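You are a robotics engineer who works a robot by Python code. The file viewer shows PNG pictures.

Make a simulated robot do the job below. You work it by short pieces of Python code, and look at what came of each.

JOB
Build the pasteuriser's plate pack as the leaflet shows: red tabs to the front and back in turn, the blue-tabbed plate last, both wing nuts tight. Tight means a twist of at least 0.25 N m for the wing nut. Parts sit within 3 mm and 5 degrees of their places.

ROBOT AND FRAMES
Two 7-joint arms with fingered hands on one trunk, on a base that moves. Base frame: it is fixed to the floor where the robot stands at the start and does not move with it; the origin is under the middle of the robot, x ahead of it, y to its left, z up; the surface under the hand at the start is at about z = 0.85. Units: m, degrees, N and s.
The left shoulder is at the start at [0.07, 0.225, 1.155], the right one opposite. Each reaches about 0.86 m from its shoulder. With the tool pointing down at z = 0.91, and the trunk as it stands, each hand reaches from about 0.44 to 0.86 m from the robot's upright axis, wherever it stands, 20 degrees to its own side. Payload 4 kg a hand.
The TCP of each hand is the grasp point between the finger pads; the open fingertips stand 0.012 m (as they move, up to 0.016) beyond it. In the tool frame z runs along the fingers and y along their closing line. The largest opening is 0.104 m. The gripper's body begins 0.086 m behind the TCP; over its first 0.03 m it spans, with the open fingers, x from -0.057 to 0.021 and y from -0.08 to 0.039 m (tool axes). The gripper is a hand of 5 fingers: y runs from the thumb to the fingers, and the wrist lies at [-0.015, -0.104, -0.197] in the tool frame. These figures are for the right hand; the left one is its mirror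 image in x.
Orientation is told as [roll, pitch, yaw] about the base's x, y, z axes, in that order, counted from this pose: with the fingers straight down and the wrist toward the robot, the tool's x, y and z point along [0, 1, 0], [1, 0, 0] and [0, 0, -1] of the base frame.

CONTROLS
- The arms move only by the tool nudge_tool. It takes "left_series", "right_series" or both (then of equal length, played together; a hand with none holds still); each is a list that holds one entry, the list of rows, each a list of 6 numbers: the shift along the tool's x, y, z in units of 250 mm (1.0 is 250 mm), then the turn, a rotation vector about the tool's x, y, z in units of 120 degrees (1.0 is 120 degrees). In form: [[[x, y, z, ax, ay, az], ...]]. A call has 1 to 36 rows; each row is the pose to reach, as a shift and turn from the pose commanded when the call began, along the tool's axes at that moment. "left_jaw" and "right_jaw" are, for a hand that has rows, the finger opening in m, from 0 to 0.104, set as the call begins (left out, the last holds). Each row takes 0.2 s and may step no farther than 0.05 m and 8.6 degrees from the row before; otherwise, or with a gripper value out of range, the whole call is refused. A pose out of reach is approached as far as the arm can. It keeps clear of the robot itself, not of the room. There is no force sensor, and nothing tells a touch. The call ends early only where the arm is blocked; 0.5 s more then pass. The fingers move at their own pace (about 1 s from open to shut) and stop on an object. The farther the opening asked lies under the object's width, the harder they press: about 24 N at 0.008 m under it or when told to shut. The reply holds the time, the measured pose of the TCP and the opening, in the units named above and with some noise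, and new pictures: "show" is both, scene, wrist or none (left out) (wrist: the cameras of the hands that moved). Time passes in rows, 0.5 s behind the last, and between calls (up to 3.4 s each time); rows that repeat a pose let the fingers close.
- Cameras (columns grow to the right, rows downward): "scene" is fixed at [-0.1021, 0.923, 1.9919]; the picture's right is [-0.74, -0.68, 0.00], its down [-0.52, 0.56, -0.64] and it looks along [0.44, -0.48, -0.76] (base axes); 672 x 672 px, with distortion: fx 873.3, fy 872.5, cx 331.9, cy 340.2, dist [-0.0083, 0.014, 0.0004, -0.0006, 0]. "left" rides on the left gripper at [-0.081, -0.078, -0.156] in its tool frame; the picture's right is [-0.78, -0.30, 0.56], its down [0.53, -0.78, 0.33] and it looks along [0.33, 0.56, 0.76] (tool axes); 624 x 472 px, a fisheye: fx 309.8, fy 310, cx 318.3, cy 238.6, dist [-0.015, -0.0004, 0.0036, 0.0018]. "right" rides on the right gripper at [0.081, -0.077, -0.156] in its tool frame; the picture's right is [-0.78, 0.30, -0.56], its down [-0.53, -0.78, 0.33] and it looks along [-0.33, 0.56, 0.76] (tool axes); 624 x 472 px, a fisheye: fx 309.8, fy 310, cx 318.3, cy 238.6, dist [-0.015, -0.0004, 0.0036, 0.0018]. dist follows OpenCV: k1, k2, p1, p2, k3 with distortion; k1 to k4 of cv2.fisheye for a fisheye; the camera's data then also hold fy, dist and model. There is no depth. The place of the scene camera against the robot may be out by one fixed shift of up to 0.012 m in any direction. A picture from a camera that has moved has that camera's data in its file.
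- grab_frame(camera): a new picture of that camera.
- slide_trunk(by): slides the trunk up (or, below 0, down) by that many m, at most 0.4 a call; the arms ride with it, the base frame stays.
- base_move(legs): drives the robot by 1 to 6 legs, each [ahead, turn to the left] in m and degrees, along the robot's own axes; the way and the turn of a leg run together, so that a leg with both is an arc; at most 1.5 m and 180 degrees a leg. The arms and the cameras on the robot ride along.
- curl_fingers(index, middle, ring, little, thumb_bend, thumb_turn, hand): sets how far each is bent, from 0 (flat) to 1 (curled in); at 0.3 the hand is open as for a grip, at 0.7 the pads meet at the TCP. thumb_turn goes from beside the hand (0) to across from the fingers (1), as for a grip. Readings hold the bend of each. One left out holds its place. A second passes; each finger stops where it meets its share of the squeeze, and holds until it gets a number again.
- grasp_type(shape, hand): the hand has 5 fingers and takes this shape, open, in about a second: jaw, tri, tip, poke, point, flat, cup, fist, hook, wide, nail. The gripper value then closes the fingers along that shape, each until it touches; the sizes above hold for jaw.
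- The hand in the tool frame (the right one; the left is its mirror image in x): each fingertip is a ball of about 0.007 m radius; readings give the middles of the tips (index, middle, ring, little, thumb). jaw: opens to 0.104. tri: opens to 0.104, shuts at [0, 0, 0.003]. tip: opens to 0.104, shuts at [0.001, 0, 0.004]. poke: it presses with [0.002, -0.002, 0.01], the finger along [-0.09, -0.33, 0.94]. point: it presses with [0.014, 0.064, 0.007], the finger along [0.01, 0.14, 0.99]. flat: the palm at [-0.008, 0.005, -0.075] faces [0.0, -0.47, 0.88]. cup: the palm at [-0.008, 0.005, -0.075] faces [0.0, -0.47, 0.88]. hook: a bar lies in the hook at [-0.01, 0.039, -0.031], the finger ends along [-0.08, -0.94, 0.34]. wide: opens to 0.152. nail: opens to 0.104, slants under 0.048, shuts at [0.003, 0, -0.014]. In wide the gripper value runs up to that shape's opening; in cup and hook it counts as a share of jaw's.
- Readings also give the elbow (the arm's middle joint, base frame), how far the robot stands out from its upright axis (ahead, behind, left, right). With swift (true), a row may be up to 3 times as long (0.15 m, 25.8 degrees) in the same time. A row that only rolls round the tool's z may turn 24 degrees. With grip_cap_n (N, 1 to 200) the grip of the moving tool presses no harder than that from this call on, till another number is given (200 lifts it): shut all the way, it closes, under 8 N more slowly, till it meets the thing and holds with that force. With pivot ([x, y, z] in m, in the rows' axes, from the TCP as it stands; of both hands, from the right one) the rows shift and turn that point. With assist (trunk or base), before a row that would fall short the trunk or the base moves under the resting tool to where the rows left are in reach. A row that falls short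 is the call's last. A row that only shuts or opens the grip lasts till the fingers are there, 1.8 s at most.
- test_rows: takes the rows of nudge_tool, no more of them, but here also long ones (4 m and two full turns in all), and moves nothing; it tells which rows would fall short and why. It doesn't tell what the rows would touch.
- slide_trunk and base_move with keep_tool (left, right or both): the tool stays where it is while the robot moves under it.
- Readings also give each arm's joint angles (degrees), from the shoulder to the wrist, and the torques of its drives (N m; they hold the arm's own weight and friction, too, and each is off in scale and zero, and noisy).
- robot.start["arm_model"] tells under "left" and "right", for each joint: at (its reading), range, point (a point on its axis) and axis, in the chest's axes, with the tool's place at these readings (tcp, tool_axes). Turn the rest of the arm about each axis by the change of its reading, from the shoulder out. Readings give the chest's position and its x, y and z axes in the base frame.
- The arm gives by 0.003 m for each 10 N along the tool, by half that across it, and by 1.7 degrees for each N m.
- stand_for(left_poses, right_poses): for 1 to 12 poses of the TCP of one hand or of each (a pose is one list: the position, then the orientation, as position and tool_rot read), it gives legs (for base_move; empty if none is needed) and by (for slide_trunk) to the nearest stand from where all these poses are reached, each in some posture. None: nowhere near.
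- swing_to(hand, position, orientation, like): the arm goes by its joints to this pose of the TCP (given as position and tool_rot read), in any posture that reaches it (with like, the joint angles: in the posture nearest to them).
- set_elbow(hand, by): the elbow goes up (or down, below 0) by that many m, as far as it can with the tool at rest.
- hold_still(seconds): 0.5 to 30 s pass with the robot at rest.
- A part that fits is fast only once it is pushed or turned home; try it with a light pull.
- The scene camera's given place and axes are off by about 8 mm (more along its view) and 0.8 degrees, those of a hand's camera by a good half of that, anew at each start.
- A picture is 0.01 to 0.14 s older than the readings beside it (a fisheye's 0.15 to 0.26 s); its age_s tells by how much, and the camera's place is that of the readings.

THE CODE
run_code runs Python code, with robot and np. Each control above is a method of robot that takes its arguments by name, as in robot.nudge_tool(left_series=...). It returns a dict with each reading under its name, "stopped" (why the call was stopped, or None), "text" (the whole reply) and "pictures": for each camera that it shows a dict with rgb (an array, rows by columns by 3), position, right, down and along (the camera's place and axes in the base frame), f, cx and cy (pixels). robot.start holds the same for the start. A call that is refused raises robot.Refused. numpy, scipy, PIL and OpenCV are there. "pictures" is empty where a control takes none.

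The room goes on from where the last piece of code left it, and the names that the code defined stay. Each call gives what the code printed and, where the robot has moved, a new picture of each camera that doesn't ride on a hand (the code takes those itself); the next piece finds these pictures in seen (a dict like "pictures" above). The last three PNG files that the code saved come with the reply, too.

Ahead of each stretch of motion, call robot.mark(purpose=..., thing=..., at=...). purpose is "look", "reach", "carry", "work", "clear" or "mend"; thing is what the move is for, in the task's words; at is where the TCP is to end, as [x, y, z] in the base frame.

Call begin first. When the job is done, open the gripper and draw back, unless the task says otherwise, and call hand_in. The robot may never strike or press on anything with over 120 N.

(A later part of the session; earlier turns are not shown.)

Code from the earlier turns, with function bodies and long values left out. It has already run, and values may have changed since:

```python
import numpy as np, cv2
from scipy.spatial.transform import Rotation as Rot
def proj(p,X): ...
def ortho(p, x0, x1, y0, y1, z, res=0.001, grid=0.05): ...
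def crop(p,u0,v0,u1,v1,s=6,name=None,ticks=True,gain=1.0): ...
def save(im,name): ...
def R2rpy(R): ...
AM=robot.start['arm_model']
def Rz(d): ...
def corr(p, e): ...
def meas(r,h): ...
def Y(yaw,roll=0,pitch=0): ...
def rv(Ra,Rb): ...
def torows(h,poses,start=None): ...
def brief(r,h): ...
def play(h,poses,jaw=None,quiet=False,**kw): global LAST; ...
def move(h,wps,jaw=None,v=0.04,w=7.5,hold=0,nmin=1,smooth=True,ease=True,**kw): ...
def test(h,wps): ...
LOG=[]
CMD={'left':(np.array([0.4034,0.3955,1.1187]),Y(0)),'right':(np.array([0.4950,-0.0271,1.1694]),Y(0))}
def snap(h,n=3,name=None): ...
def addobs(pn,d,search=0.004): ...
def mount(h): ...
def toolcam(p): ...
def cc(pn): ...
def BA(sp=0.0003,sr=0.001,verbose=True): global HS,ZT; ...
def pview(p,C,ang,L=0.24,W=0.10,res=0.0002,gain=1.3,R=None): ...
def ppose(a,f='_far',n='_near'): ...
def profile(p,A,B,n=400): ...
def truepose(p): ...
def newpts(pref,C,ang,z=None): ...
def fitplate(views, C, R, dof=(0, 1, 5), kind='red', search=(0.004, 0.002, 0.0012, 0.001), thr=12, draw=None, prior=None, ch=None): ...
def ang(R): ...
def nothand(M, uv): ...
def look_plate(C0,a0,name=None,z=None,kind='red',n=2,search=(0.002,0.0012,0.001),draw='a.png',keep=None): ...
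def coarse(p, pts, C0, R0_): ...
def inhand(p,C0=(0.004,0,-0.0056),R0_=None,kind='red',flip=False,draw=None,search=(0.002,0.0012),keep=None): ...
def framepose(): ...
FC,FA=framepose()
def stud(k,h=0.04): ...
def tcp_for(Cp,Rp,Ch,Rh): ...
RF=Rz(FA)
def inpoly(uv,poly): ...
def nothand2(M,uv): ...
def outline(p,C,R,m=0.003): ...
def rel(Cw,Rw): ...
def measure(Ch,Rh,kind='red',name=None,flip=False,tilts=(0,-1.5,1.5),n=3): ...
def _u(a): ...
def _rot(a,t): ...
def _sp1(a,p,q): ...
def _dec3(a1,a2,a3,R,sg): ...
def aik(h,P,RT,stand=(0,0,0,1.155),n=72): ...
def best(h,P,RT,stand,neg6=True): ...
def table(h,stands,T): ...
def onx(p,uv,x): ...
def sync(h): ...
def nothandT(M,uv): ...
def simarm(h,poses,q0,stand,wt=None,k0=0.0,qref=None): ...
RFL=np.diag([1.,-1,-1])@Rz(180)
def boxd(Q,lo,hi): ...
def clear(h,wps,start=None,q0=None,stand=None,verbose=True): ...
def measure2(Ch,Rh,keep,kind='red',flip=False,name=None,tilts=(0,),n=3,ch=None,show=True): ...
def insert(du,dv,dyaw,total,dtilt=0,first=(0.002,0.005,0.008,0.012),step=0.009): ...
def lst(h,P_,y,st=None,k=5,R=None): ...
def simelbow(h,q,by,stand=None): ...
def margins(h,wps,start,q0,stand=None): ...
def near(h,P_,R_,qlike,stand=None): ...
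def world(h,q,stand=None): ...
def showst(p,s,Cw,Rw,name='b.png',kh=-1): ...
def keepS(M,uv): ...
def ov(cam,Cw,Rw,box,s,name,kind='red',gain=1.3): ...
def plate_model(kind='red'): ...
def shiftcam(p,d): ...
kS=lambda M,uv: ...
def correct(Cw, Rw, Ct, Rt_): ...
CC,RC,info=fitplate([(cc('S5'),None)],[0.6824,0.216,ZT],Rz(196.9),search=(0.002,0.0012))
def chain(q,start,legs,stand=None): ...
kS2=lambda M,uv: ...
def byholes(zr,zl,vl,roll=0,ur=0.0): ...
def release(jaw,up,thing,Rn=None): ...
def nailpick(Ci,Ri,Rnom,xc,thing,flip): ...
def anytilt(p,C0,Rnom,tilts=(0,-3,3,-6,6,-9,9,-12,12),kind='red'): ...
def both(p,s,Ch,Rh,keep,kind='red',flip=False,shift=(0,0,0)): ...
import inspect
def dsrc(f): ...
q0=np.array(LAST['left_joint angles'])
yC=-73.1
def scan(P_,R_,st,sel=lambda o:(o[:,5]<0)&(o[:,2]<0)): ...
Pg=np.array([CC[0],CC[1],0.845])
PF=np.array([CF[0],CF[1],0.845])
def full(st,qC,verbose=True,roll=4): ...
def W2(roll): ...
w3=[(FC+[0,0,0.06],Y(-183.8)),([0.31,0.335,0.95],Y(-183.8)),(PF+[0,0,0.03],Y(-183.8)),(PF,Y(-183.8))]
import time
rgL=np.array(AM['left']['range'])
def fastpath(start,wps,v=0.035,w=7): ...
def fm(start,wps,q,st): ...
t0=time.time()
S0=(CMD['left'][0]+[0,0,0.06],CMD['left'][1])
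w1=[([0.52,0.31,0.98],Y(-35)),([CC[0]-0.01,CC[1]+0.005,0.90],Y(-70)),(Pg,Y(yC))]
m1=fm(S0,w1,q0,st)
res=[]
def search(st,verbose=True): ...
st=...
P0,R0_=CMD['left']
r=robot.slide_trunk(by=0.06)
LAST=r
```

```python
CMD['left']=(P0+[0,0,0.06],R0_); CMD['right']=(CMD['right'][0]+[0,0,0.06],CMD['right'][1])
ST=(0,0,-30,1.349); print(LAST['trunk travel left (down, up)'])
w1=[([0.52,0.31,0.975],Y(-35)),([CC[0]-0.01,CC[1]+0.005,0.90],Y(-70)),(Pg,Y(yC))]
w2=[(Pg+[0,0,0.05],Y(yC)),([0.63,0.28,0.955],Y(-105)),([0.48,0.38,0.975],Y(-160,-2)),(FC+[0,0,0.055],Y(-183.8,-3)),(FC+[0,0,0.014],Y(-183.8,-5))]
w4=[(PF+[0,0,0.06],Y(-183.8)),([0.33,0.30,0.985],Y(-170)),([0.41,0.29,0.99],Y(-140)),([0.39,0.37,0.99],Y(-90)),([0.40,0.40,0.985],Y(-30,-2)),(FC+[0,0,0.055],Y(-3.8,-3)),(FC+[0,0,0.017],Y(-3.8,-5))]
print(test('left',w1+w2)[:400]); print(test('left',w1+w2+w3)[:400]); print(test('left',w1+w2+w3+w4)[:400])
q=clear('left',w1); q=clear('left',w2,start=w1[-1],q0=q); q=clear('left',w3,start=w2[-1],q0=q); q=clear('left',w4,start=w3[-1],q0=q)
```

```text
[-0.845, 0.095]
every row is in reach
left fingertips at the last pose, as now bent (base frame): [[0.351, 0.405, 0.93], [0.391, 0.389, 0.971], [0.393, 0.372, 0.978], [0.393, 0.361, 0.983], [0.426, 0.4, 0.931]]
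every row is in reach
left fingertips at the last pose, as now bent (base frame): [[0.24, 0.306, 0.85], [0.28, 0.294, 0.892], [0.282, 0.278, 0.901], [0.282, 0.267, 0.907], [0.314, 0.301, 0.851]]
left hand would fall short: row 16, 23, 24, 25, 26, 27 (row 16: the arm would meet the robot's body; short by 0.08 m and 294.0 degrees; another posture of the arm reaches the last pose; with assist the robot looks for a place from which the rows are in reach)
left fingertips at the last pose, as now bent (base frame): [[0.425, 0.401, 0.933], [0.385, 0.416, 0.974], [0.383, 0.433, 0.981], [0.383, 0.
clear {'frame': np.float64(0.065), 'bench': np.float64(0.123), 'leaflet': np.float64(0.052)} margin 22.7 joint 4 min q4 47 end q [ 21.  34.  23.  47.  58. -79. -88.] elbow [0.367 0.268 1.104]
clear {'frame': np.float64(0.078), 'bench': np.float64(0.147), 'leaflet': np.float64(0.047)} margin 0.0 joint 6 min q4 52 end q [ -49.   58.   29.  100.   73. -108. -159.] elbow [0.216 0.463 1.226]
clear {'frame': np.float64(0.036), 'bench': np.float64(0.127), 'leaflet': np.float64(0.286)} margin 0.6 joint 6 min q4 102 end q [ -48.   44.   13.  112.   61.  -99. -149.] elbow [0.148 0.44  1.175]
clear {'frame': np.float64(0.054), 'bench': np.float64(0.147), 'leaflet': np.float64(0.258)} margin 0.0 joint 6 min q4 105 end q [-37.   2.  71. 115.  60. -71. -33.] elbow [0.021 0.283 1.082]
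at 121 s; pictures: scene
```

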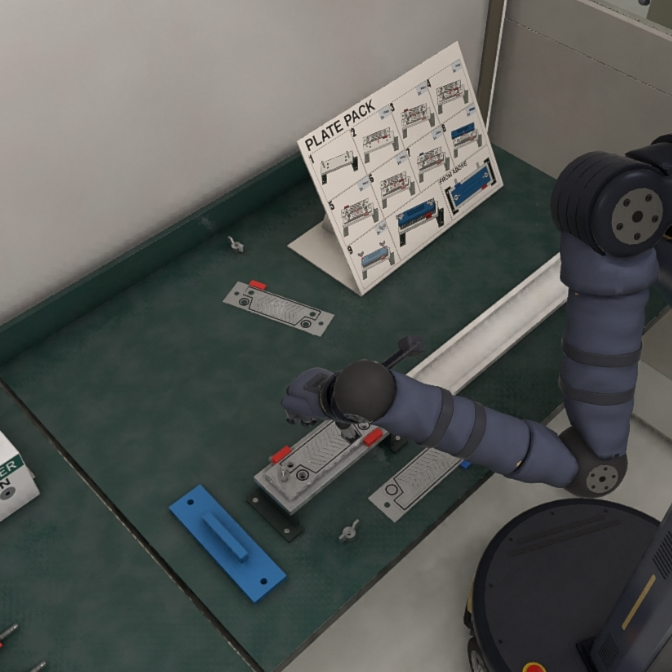

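```python
Ph=np.array([CC[0],CC[1],0.866])
w1=[([0.52,0.31,0.972],Y(-35)),([CC[0]-0.008,CC[1]+0.004,0.90],Y(-70)),(Ph,Y(yC))]
robot.mark(purpose='reach',thing='plate 5 (red tab)',at=[float(CC[0]),float(CC[1]),0.846])
r=move('left',w1,jaw=0.058,v=0.04,w=7.0,hold=2)
p=snap('left')
Pt,Rt=truepose(p)
C0=Rt.T@(CC-Pt); R0n=Rt.T@RC
print(C0,R0n.round(3),RFL.round(2))
tc=toolcam(p)
Ci,Ri,info=fitplate([(tc,nothand2)],C0,R0n,dof=(0,1,5),search=(0.005,0.003,0.0015,0.001),thr=8,draw='a.png')
print(Ci,info); print('world',Pt+Rt@Ci, R2rpy(Rt@Ri))
save(p['rgb'],'b.png')
```

```text
left t 123.9 pos [0.6822 0.2154 0.868 ] rot [0.1, 0.0, -72.9] err mm [-0.3 -0.4  2. ] deg [ 0.03 -0.1   0.2 ] gap 0.0584 stopped None
   q [19.5, 34.3, 23.1, 52.3, 57.8, -81.0, -84.5] tq [5.79, 14.89, 4.48, 9.22, 0.59, 0.06, -0.07] elbow [0.3585, 0.2757, 1.1066]
   bend [0.52, 0.93, 0.95, 0.96, 0.38, 1.0] tips [[0.0, 0.0363, -0.006], [0.0097, -0.0035, -0.0467], [0.0256, -0.007, -0.0563], [0.0359, -0.0073, -0.0616], [0.0002, -0.0369, -0.0078]]
[-9.49394293e-05  2.21461667e-04  1.45172575e-02] [[-1.    -0.003  0.002]
 [-0.003  1.    -0.002]
 [-0.002 -0.002 -1.   ]] [[-1. -0.  0.]
 [-0.  1.  0.]
 [ 0.  0. -1.]]
[ 0.00107037 -0.00051503  0.01451726] {'n': 194, 'med': 0.13, 'sd': array([0.03, 0.03, 0.49]), 'bias': array([ 0.03, -0.05,  0.11, -0.1 ])}
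world [0.68338799 0.21686865 0.85160021] [-1.79999826e+02 -1.75518116e-04 -7.29910356e+01]
at 124 s; pictures: scene, a.png, b.png
```

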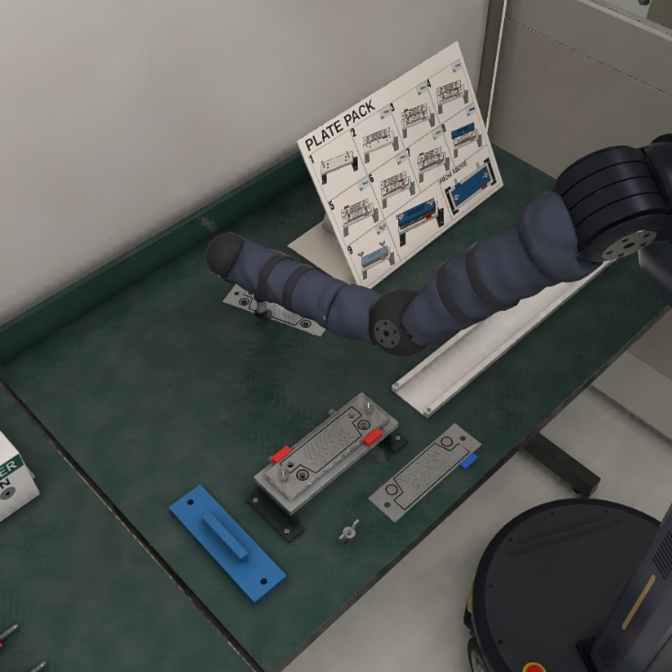

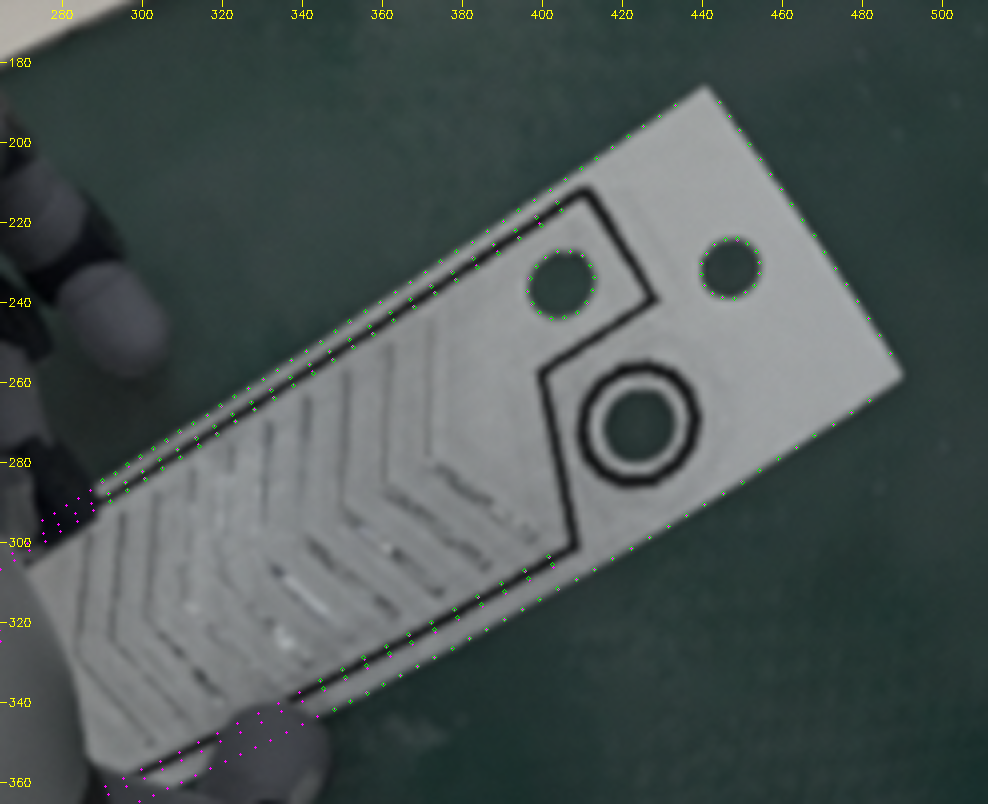

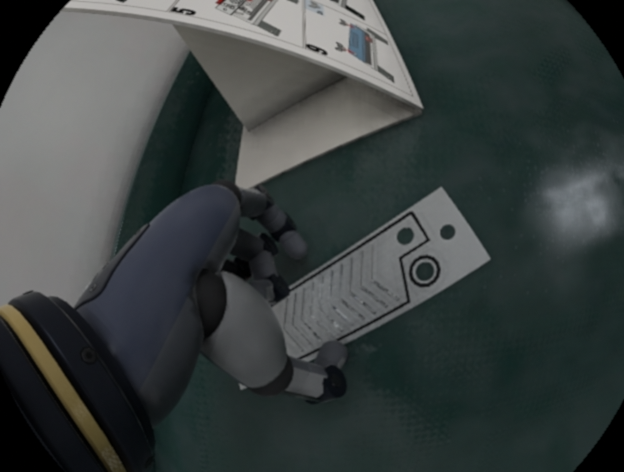

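```python
SCN_A=snap('scene',6)
G,Rg=nailpick(Ci,Ri,RFL,0.003,'plate 5 (red tab)',True)
p=snap('left')
out=anytilt(p,np.array([0.002,0,-0.004]),RFL)
print(out)
```

```text
left t 126.4 pos [0.682  0.2144 0.8458] rot [0.1, -0.1, -72.9] err mm [ 1.5 -1.4  3.4] deg [-0.07 -0.12  0.26] gap 0.0493 stopped None
   q [20.4, 33.7, 22.7, 47.8, 57.8, -78.3, -87.7] tq [4.92, 13.64, 3.04, 7.09, 0.31, 0.19, -0.19] elbow [0.3648, 0.271, 1.1013]
   bend [0.59, 0.97, 0.99, 0.99, 0.38, 1.0] tips [[-0.0015, 0.0323, -0.0126], [0.0091, -0.0044, -0.0531], [0.0241, -0.0082, -0.0607], [0.0364, -0.0076, -0.066], [-0.0007, -0.0324, -0.0136]]
left t 128.1 pos [0.6816 0.2157 0.8649] rot [0.1, 0.0, -72.9] err mm [ 1.1 -0.1  1.4] deg [ 0.03 -0.1   0.26] gap 0.0495 stopped None
   q [19.0, 34.2, 23.2, 52.8, 58.0, -80.7, -84.4] tq [6.46, 16.02, 4.1, 8.71, 0.65, 0.03, -0.17] elbow [0.3572, 0.2763, 1.1047]
   bend [0.59, 0.98, 1.0, 1.0, 0.38, 1.0] tips [[-0.0025, 0.0326, -0.0129], [0.0096, -0.0025, -0.055], [0.0253, -0.0062, -0.0619], [0.0367, -0.0072, -0.0682], [-0.0011, -0.0322, -0.0135]]
in hand [ 2.69  0.43 -4.84] [-0.7   1.95 -0.21] {'n': 168, 'med': 0.11, 'sd': array([0.03, 0.08, 0.13, 2.31, 1.7 , 0.75]), 'bias': array([ 0.34,  0.14,  0.25, -0.05])}
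(array([ 0.00269019,  0.00042665, -0.00484228]), array([[-0.99941374,  0.00352684, -0.03405493],
       [ 0.00393995,  0.99991938, -0.01207139],
       [ 0.03400961, -0.01219848, -0.99934706]]))
at 128 s; pictures: scene, a.png
```

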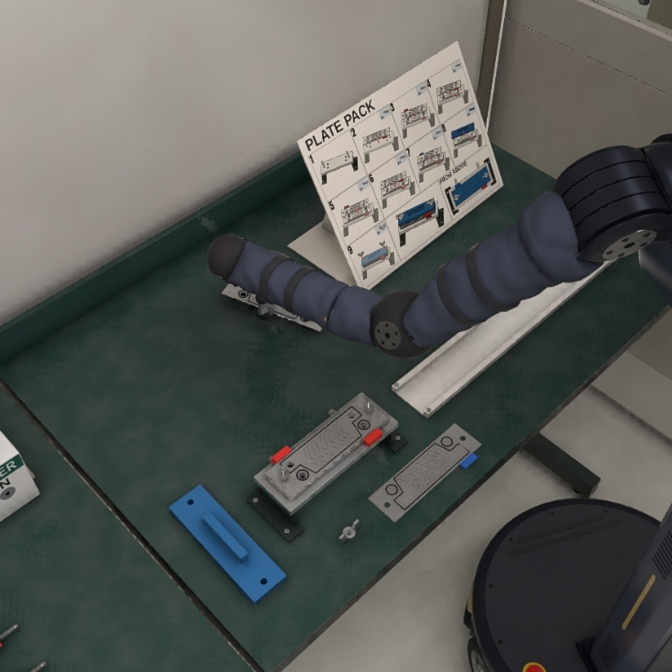

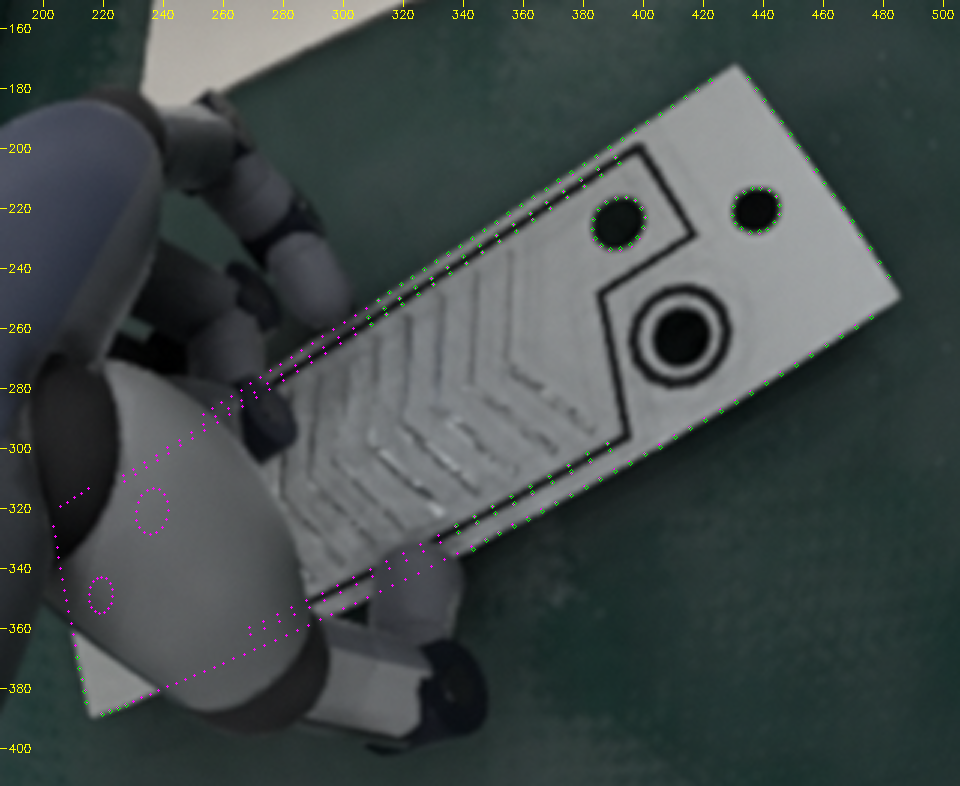

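```python
Ch,Rh=out
Ct=FC+RF@[-0.0023,0,0]+[0,0,0.053]
Pe,Re=tcp_for(Ct,RF,Ch,Rh)
print(Pe,R2rpy(Re))
P0,R0_=CMD['left']
w2=[(P0+[-0.004,0.004,0.035],Y(-75)),([0.63,0.28,0.955],Y(-105)),([0.48,0.38,0.975],Y(-160,-1)),(Pe+[0.012,0,0.010],Re),(Pe,Re)]
t=test('left',w2); print(t[:200]); clear('left',w2)
if t.startswith('every'):
    robot.mark(purpose='carry',thing='plate 5 (red tab to the front)',at=[float(a) for a in Pe-[0,0,0.038]])
    r=move('left',w2,v=0.026,w=5.5,hold=2)
    out=measure2(Ch,Rh,nothand2,flip=False,tilts=(0,-3,3))
```

```text
[0.38832541 0.40305665 0.95863639] [ -1.9517236    0.69165625 175.97861202]
every row is in reach
left fingertips at the last pose, as now bent (base frame): [[0.356, 0.407, 0.972], [0.39, 0.392, 1.014], [0.392, 0.376, 1.02], [0.392, 0.364, 1.026], [0.42, 0.401, 0.972]]
clear {'frame': np.float64(0.078), 'bench': np.float64(0.166), 'leaflet': np.float64(0.05)} margin 0.0 joint 6 min q4 56 end q [ -52.   55.   39.  104.   75. -114. -161.] elbow [0.201 0.466 1.227]
left t 133.4 pos [0.3883 0.4018 0.9597] rot [-1.7, 0.6, 176.1] err mm [-0.  -1.3  1.1] deg [-0.24  0.11  0.12] gap 0.0496 stopped None
   q [-59.1, 60.3, 39.7, 103.8, 80.0, -107.3, -159.5] tq [-1.17, 10.84, 8.0, 3.15, 0.32, -0.98, -0.08] elbow [0.215, 0.4761, 1.2576]
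   bend [0.59, 1.0, 1.0, 1.0, 0.39, 1.0] tips [[-0.0005, 0.0322, -0.0125], [0.0096, -0.0012, -0.0583], [0.0244, -0.003, -0.0659], [0.0362, -0.0041, -0.0704], [0.0003, -0.0319, -0.013]]
in hand [ 3.36  0.93 -4.29] change [0.67 0.5  0.56] [0.11 1.12 0.08] {'n': 121, 'med': 0.14, 'sd': array([0.05, 0.14, 0.3 , 5.8 , 4.07, 2.06]), 'bias': array([ 0.09, -0.32,  0.08, -0.03])}
by picture: right hole-tip [-3.75  1.76 12.38] left hole-tip [-3.78  1.31  9.13] rot [-0.01  1.09 -0.15]
by reading: right hole-tip [-4.17  0.39 13.54] left hole-tip [-4.22  0.46  9.46] rot [-0.01  1.37  0.02]
at 133 s; pictures: scene, a.png, b.png
```

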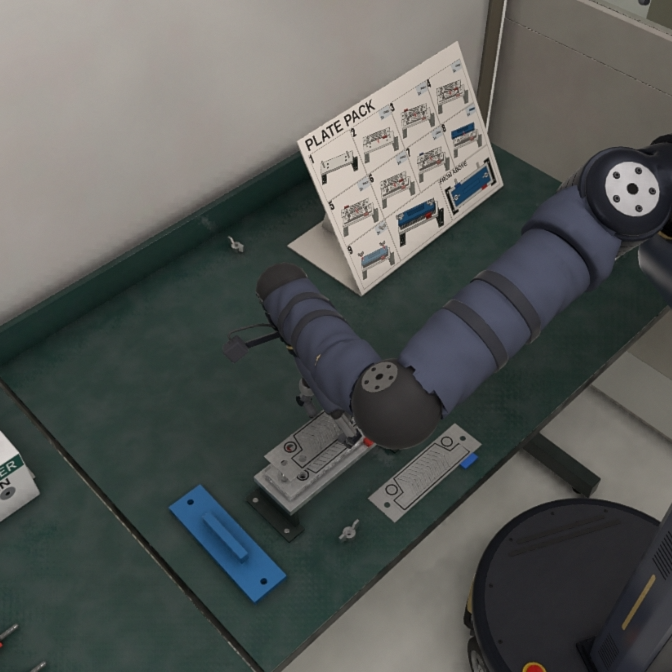

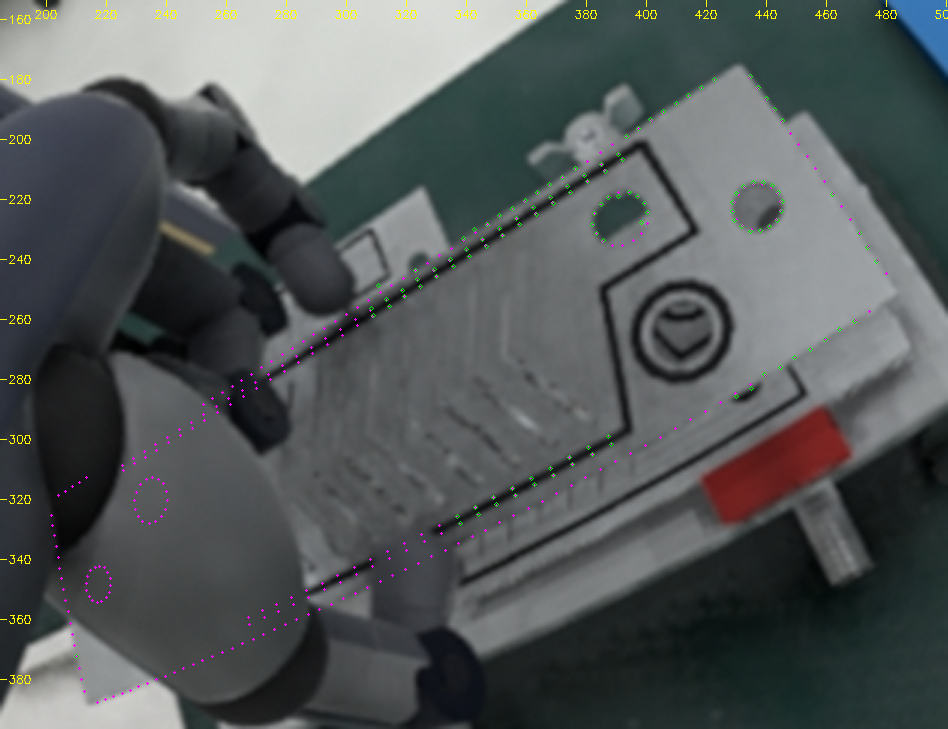

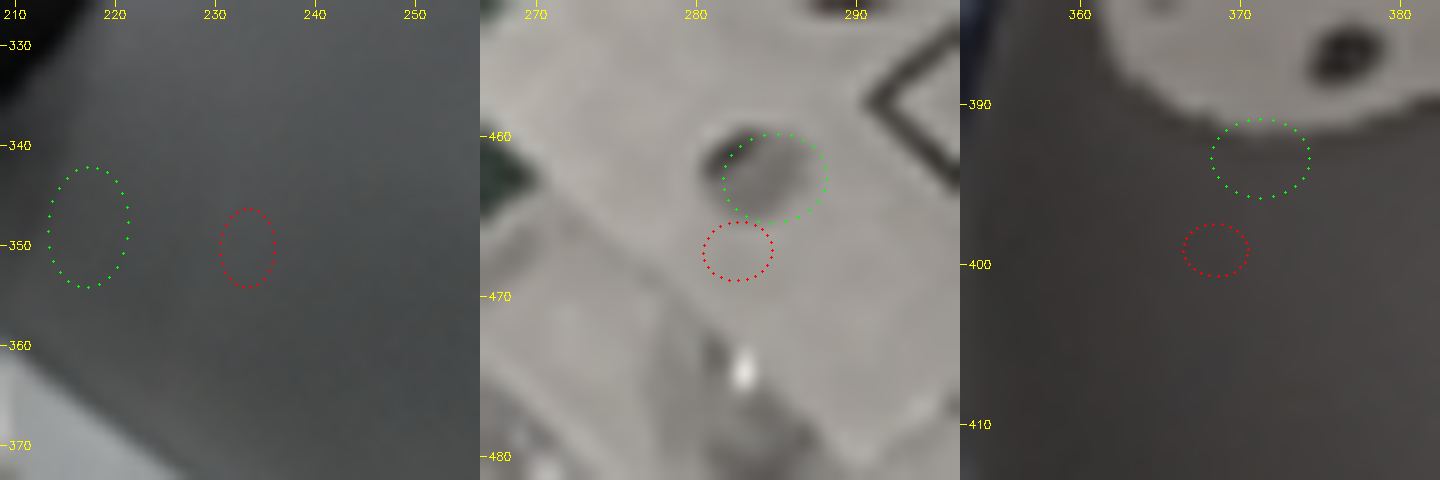

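```python
Ch,Rh=out[0],out[1]
p=snap('left',4); s=snap('scene',6)
Cw,Rw=both(p,s,Ch,Rh,nothand2)
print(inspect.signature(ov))
pc=cc(p)
def drawpoly(im,p_,pts,u0,v0,s_,col,n=40):
    pts=np.array(pts)
    L=np.vstack([np.linspace(pts[i],pts[(i+1)%len(pts)],n) for i in range(len(pts))])
    for a in proj(p_,L):
        cv2.circle(im,(int(round((a[0]-u0+0.5)*s_)),int(round((a[1]-v0+0.5)*s_))),1,col,-1)
def rect(C,R,a,b): return [C+R@[i*a,j*b,0] for i,j in ((1,1),(1,-1),(-1,-1),(-1,1))]
u0,v0,s_=330,150,6
im=crop(p,u0,v0,520,350,s_,gain=1.2)
drawpoly(im,pc,rect(FC,RF,0.11,0.04),u0,v0,s_,(255,255,0))
drawpoly(im,pc,rect(FC+[0,0,0.010],RF,0.098,0.028),u0,v0,s_,(0,255,255))
drawpoly(im,pc,rect(Cw,Rw,0.098,0.028),u0,v0,s_,(255,0,255))
save(im,'a.png')
```

```text
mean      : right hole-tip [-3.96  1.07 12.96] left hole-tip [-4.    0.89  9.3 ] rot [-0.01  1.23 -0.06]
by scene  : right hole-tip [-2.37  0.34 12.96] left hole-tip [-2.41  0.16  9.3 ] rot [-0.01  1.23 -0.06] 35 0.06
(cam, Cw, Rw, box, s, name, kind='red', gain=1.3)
at 133 s; pictures: a.png
```

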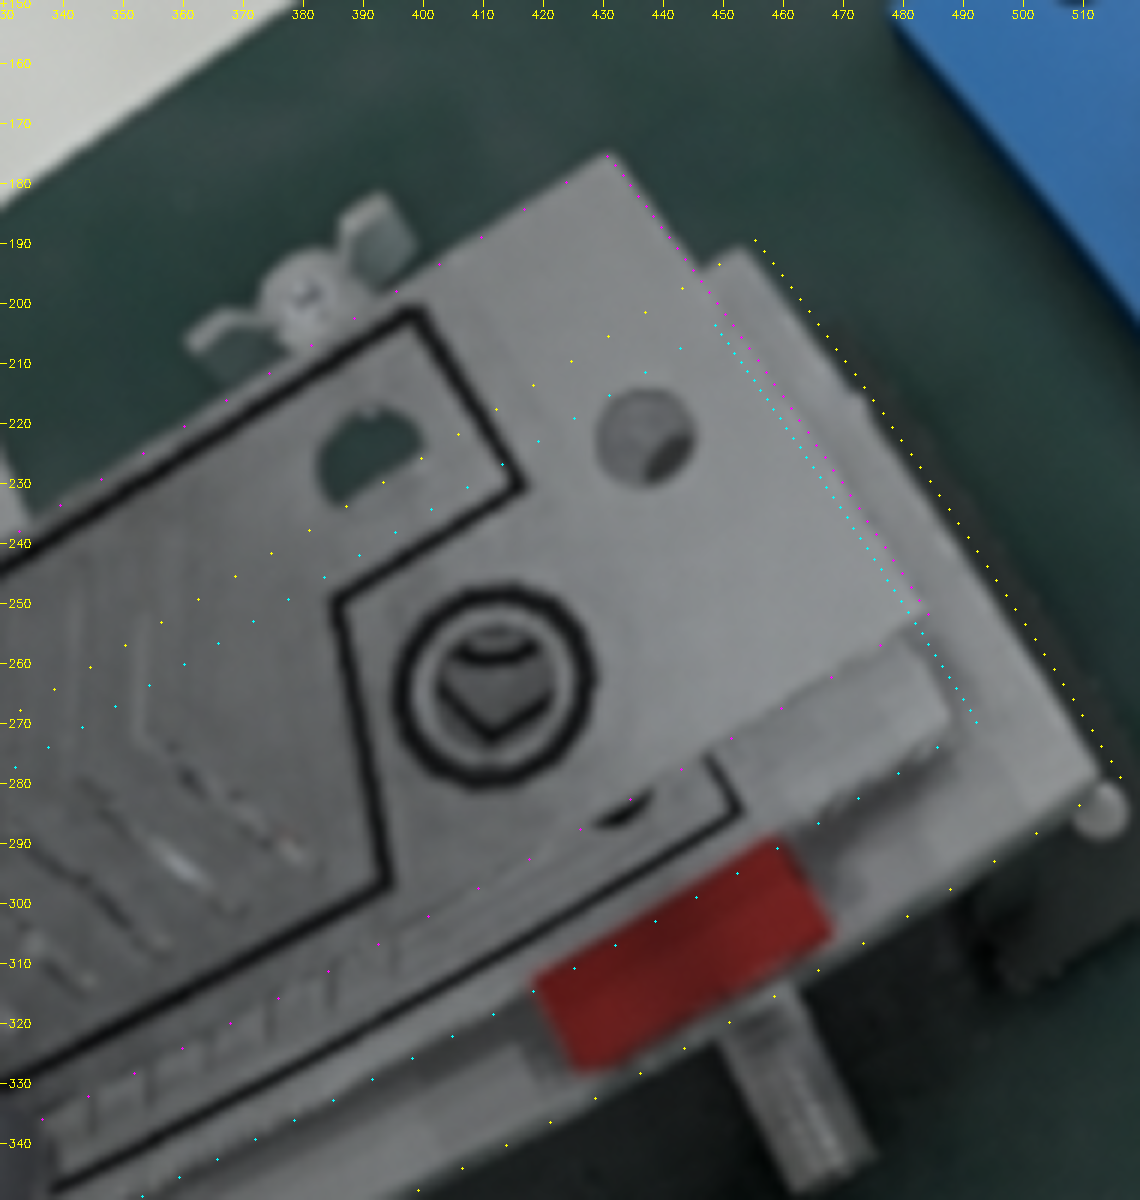

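```python
PIC_N1a=p
Ctrue=Cw+RF@[0.0019,-0.0008,0]
Pn,Rn=correct(Ctrue,Rw,FC+[0,0,0.047],RF)
print(Pn-CMD['left'][0],R2rpy(Rn))
ps=[(Pn-[0,0,d],Rn) for d in (-0.002,0.0,0.002,0.0045,0.007,0.010,0.013,0.013)]
r=play('left',ps)
out=measure2(Ch,Rh,nothand2,flip=False)
p=snap('left',2); s=snap('scene',4)
Cw,Rw=both(p,s,out[0],out[1],nothand2)
```

```text
[ 0.00032136  0.00216753 -0.00606869] [ -3.18585318   0.67633513 176.02639597]
left t 135.1 pos [0.3889 0.406  0.9403] rot [-2.9, 0.8, 176.1] err mm [0.3 0.8 0.7] deg [-0.29 -0.1   0.07] gap 0.0496 stopped None
   q [-57.4, 61.3, 35.2, 101.8, 78.6, -104.2, -159.3] tq [-1.28, 11.05, 8.19, 3.34, 0.21, -0.8, -0.13] elbow [0.2184, 0.4722, 1.2561]
   bend [0.59, 1.0, 1.0, 1.0, 0.39, 1.0] tips [[-0.0005, 0.0322, -0.0125], [0.0096, -0.0012, -0.0583], [0.0244, -0.003, -0.0659], [0.0362, -0.0041, -0.0704], [0.0003, -0.0319, -0.013]]
in hand [ 3.37  1.44 -3.1 ] change [0.   0.51 1.18] [-1.15  0.08  0.08] {'n': 138, 'med': 0.15, 'sd': array([0.07, 0.25, 0.53, 7.01, 6.01, 3.16]), 'bias': array([ 0.2 , -0.3 , -0.04, -0.01])}
by picture: right hole-tip [-0.15  1.23 -8.53] left hole-tip [-0.15  0.91 -9.01] rot [ 0.87  0.16 -0.11]
by reading: right hole-tip [ 0.01  0.59 -8.8 ] left hole-tip [ 0.01  0.64 -9.54] rot [0.94 0.25 0.01]
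mean      : right hole-tip [-0.07  0.91 -8.67] left hole-tip [-0.07  0.78 -9.28] rot [ 0.9   0.21 -0.05]
by scene  : right hole-tip [-1.4   0.48 -8.67] left hole-tip [-1.4   0.35 -9.28] rot [ 0.9   0.21 -0.05] 5 0.0
at 135 s; pictures: scene, a.png, b.png
```

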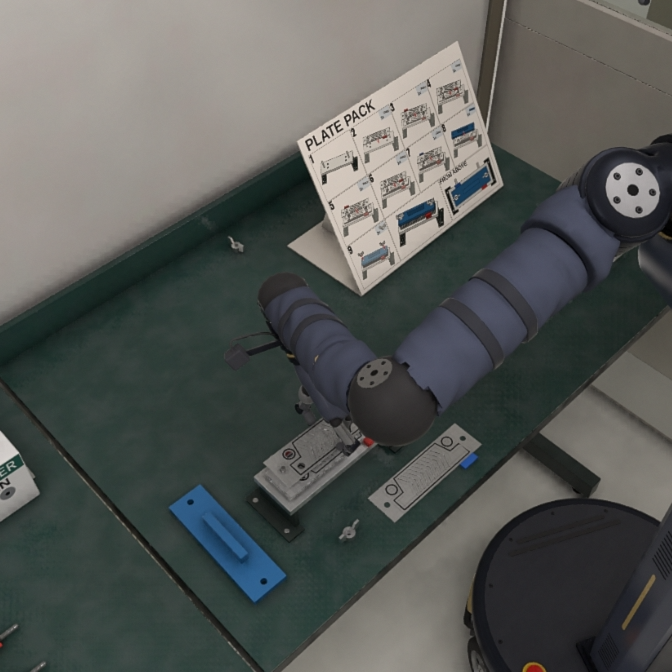

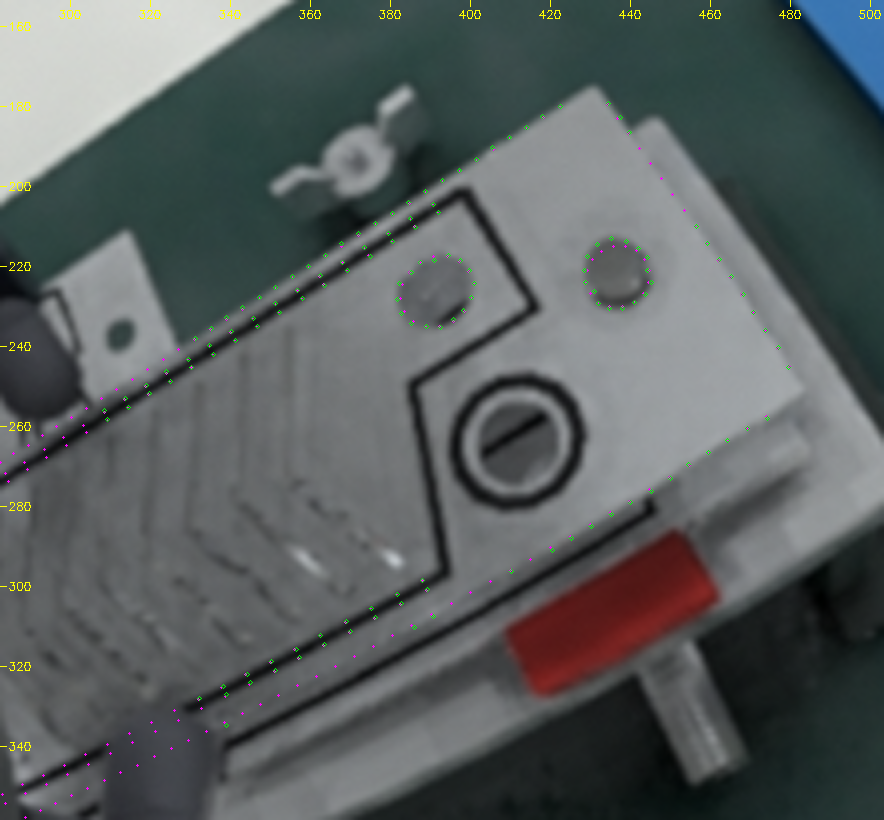

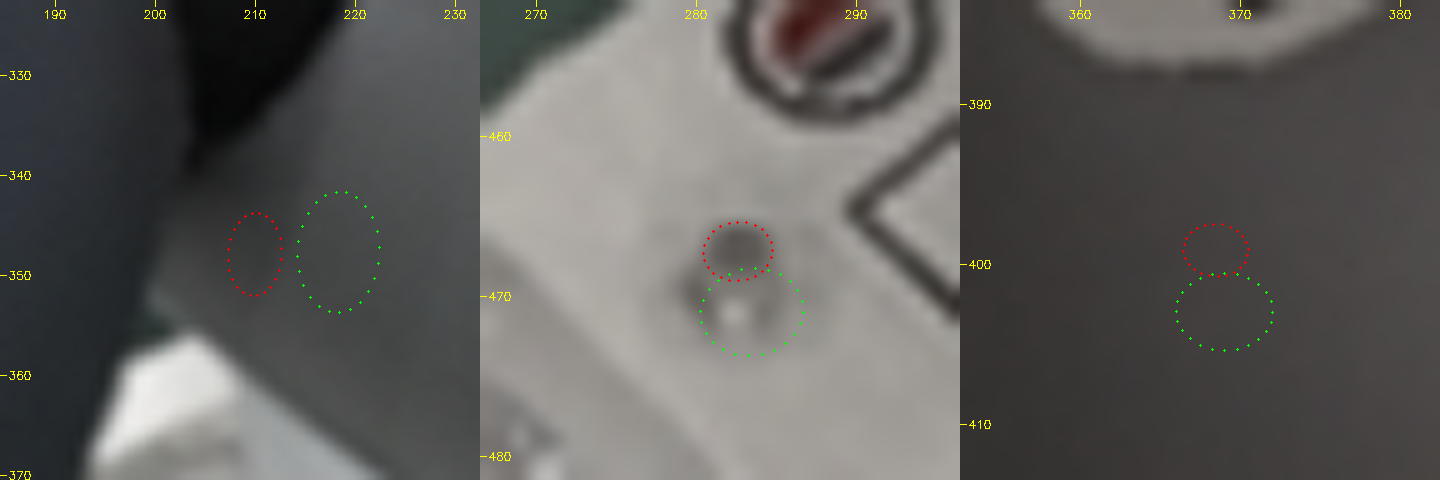

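```python
PIC_N1b=p
P0,R0_=CMD['left']; P1=P0+RF@[-0.001,0,0]
r=play('left',[(P1-[0,0,d],R0_) for d in (0.004,0.010,0.015,0.018)])
o2=measure2(Ch,Rh,nothand2,flip=False,show=False)
if abs(o2[0][2]-Ch[2])<0.003 and abs(Rot.from_matrix(o2[1]@Rh.T).magnitude())<np.radians(3):
    r=release(0.060,0.05,'plate 5 (red tab to the front)')
p=snap('left'); s=snap('scene')
PIC_N1c=p
crop(p,180,130,520,420,3,'a.png'); crop(s,220,380,400,550,5,'b.png',gain=1.3)
```

```text
left t 136.2 pos [0.3884 0.4034 0.9234] rot [-2.9, 0.9, 176.1] err mm [-0.2 -0.8  1.8] deg [-0.3  -0.2   0.07] gap 0.0496 stopped None
   q [-55.2, 61.9, 30.6, 99.7, 78.1, -101.4, -159.6] tq [-1.3, 11.44, 7.97, 3.44, 0.21, -0.85, -0.14] elbow [0.2249, 0.4734, 1.2525]
   bend [0.58, 1.0, 1.0, 1.0, 0.39, 1.0] tips [[-0.0005, 0.0322, -0.0125], [0.0096, -0.0012, -0.0583], [0.0244, -0.003, -0.0659], [0.0362, -0.0041, -0.0704], [0.0003, -0.0319, -0.013]]
in hand [ 3.34  1.27 -3.67] change [-0.03  0.34  0.61] [-0.69 -2.97 -0.06] {'n': 148, 'med': 0.13, 'sd': array([0.04, 0.1 , 0.19, 3.7 , 2.72, 1.37]), 'bias': array([ 0.27, -0.32,  0.02, -0.  ])}
by picture: right hole-tip [ -1.61  -0.13 -29.93] left hole-tip [ -1.81  -0.11 -21.78] rot [ 0.44 -2.75  0.02]
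by reading: right hole-tip [ -2.52   0.54 -29.64] left hole-tip [ -2.72   1.03 -21.36] rot [ 0.37 -2.79  0.17]
at 136 s; pictures: scene, a.png, b.png
```

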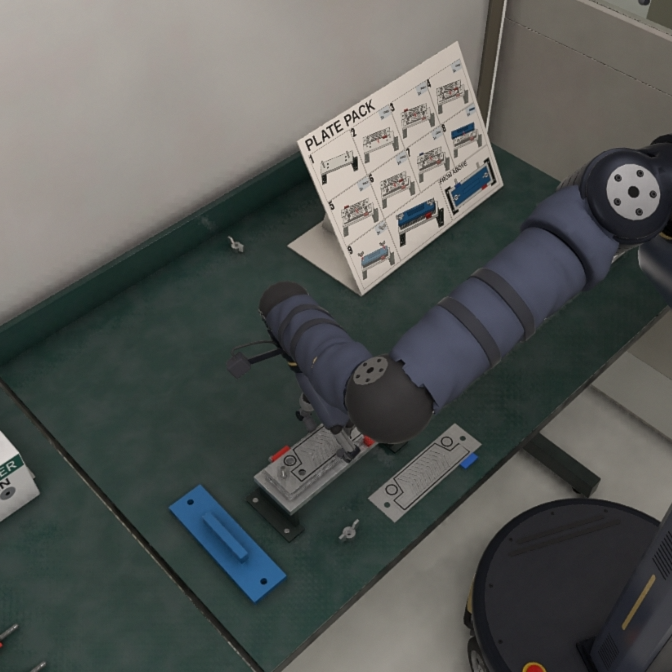

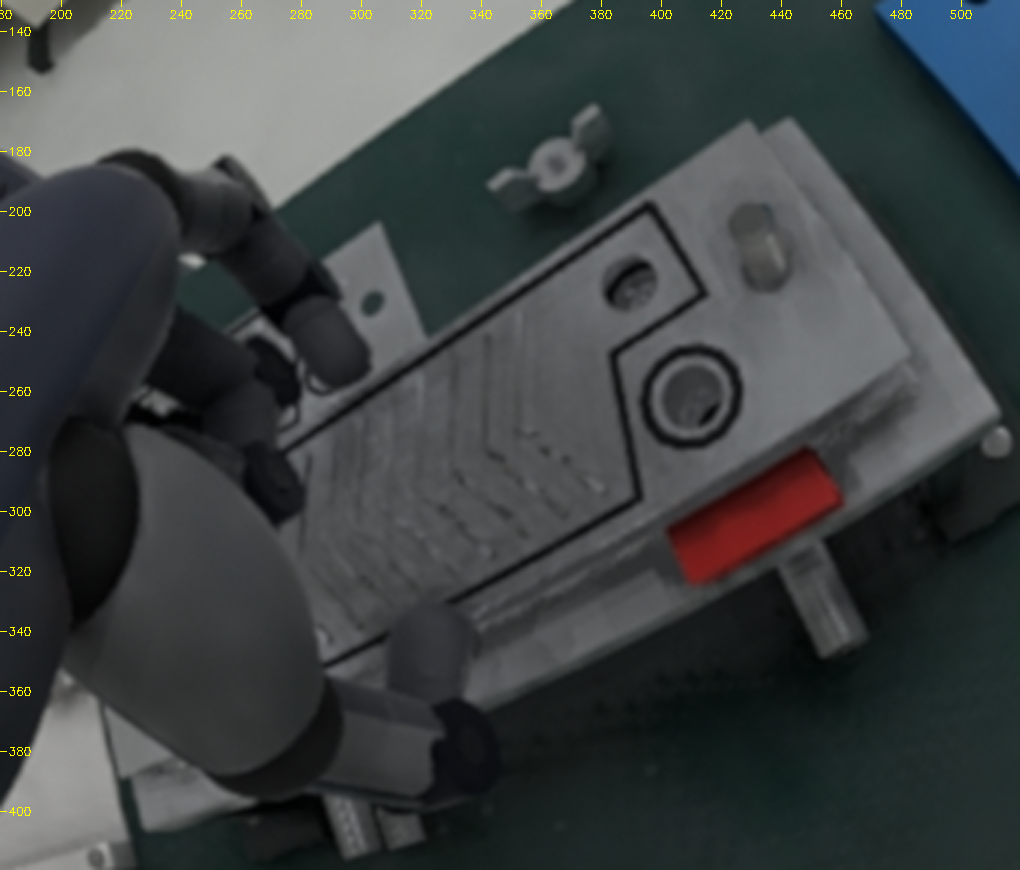

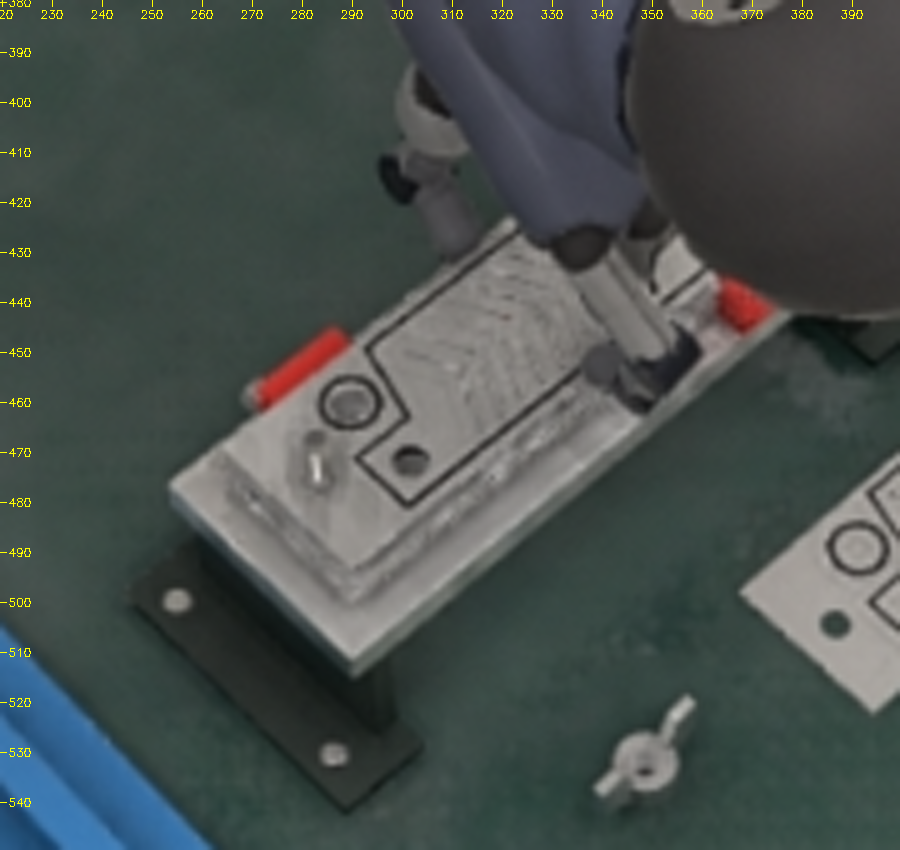

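```python
r=release(0.060,0.05,'plate 5 (red tab to the front)')
p=snap('left'); s=snap('scene')
Pt,Rt=truepose(p)
C0=Rt.T@(FC+[0,0,0.013]-RF@[0.002,0,0]-Pt)
C5,R5=anytilt(p,C0,Rt.T@RF,tilts=(0,-2,2))
print(rel(Pt+Rt@C5,Rt@R5))
crop(s,220,380,400,550,5,'b.png',gain=1.3)
```

```text
opened 137.5 0.0596 [0.0004, 0.0362, -0.0049] [0.0002, -0.0378, -0.0062]
in hand [ 2.8   1.03 -1.05] [-0.18  0.39 -0.23] {'n': 150, 'med': 0.13, 'sd': array([0.04, 0.09, 0.18, 3.27, 2.59, 1.06]), 'bias': array([ 0.09, -0.28,  0.07, -0.03])}
right hole-tip [ -1.85   0.78 -28.97] left hole-tip [ -1.86   1.48 -30.12] rot [0.17 0.39 0.23]
at 138 s; pictures: scene, a.png, b.png
```

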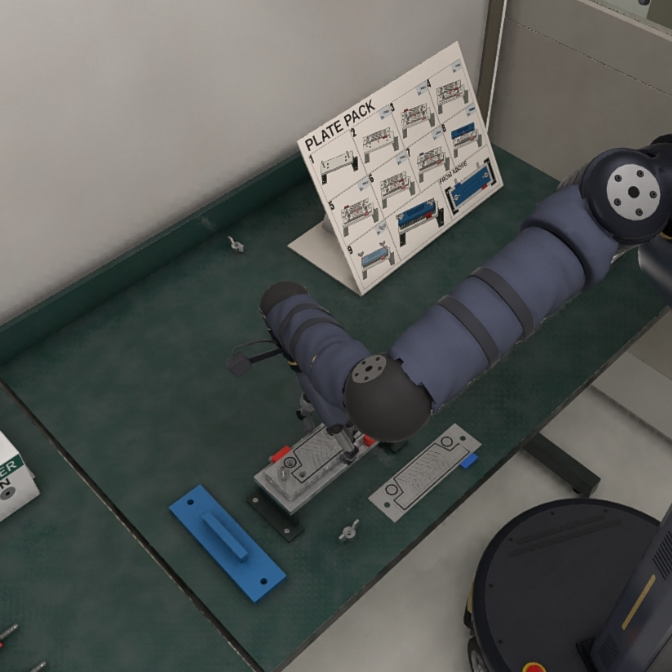

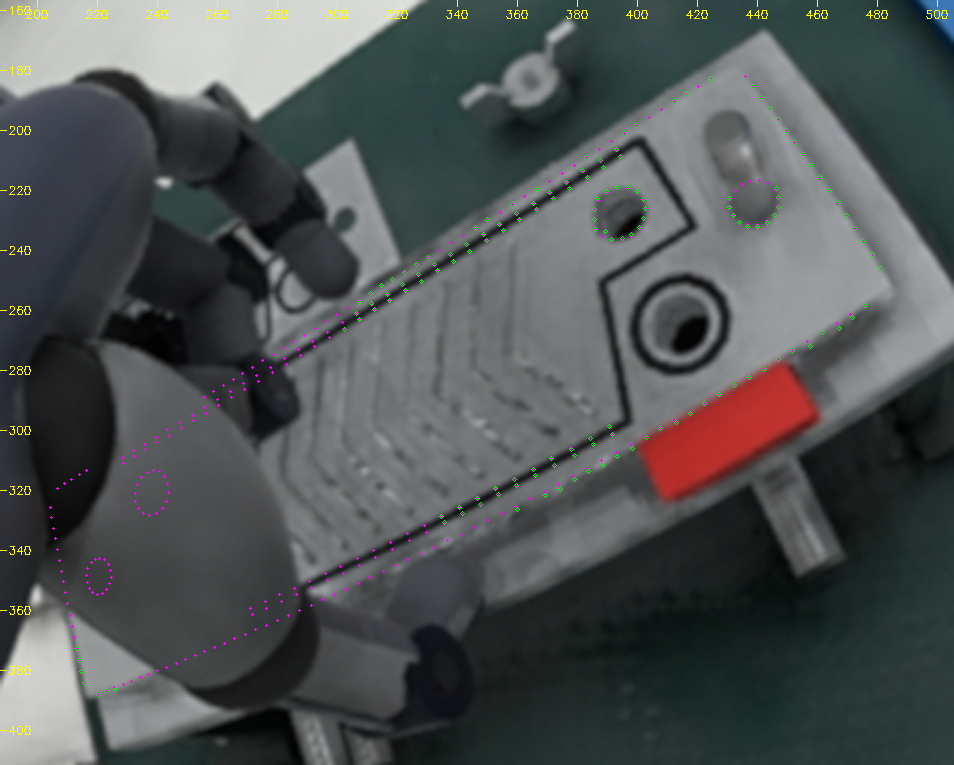

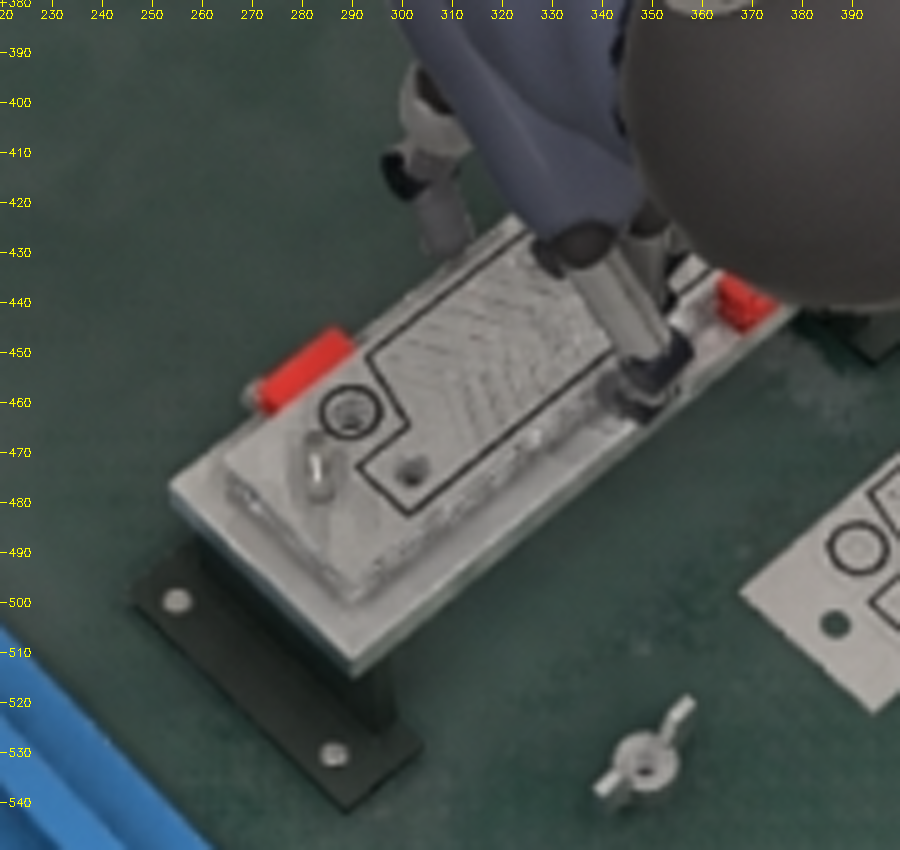

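```python
PIC_N1d=p
print(dsrc(ortho)[:900])
im=ortho(cc(SCN_A),0.22,0.48,0.18,0.42,0.853,res=0.00025,grid=0.01)
print(type(im),getattr(im,'shape',None)); save(im,'a.png')
crop(SCN_A,340,380,490,500,7,'b.png',gain=1.5)
```

```text
int + NULL round + NULL y1, y0 - res / call1 call1 ->w int + NULL round + NULL x1, x0 - res / call1 call1 ->h 
warp + NULL p, x1 y1, z list3 0 res unary_negative 0 list3 res unary_negative 0 0 list3 w, h call6 ->im 
np clip im 0 255 call3 astype + NULL|self np uint8 call1 copy + NULL|self call0 ->im 
grid to_bool extended_arg to L7 
np arange np ceil x0, grid / 1e-06 - call1 grid * x1, grid call3 get_iter to L4 ->x 
int + NULL round + NULL x1, x - res / call1 call1 ->i cv2 line im 0 i tuple2 8 i tuple2 (255, 255, 0) 1 call5 pop_top cv2 putText im, x '.2f' format_with_spec 10 i 4 + tuple2 0 0.4 (255, 255, 0) 1 call7 pop_top 
np arange np ceil y0, grid / 1e-06 - call1 grid * y1, grid call3 get_iter to L3 ->y 
int + NULL round + NULL y1, y - res / call1 call1 ->j cv2 drawMarker im, j i tuple2 (255, 255, 0) 0 5 1 call6 pop_top to L2 
end_for pop_top to L1 
end_for pop_top 
np arange np ceil
<class 'numpy.ndarray'> (1040, 960, 3)
at 138 s; pictures: a.png, b.png
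```

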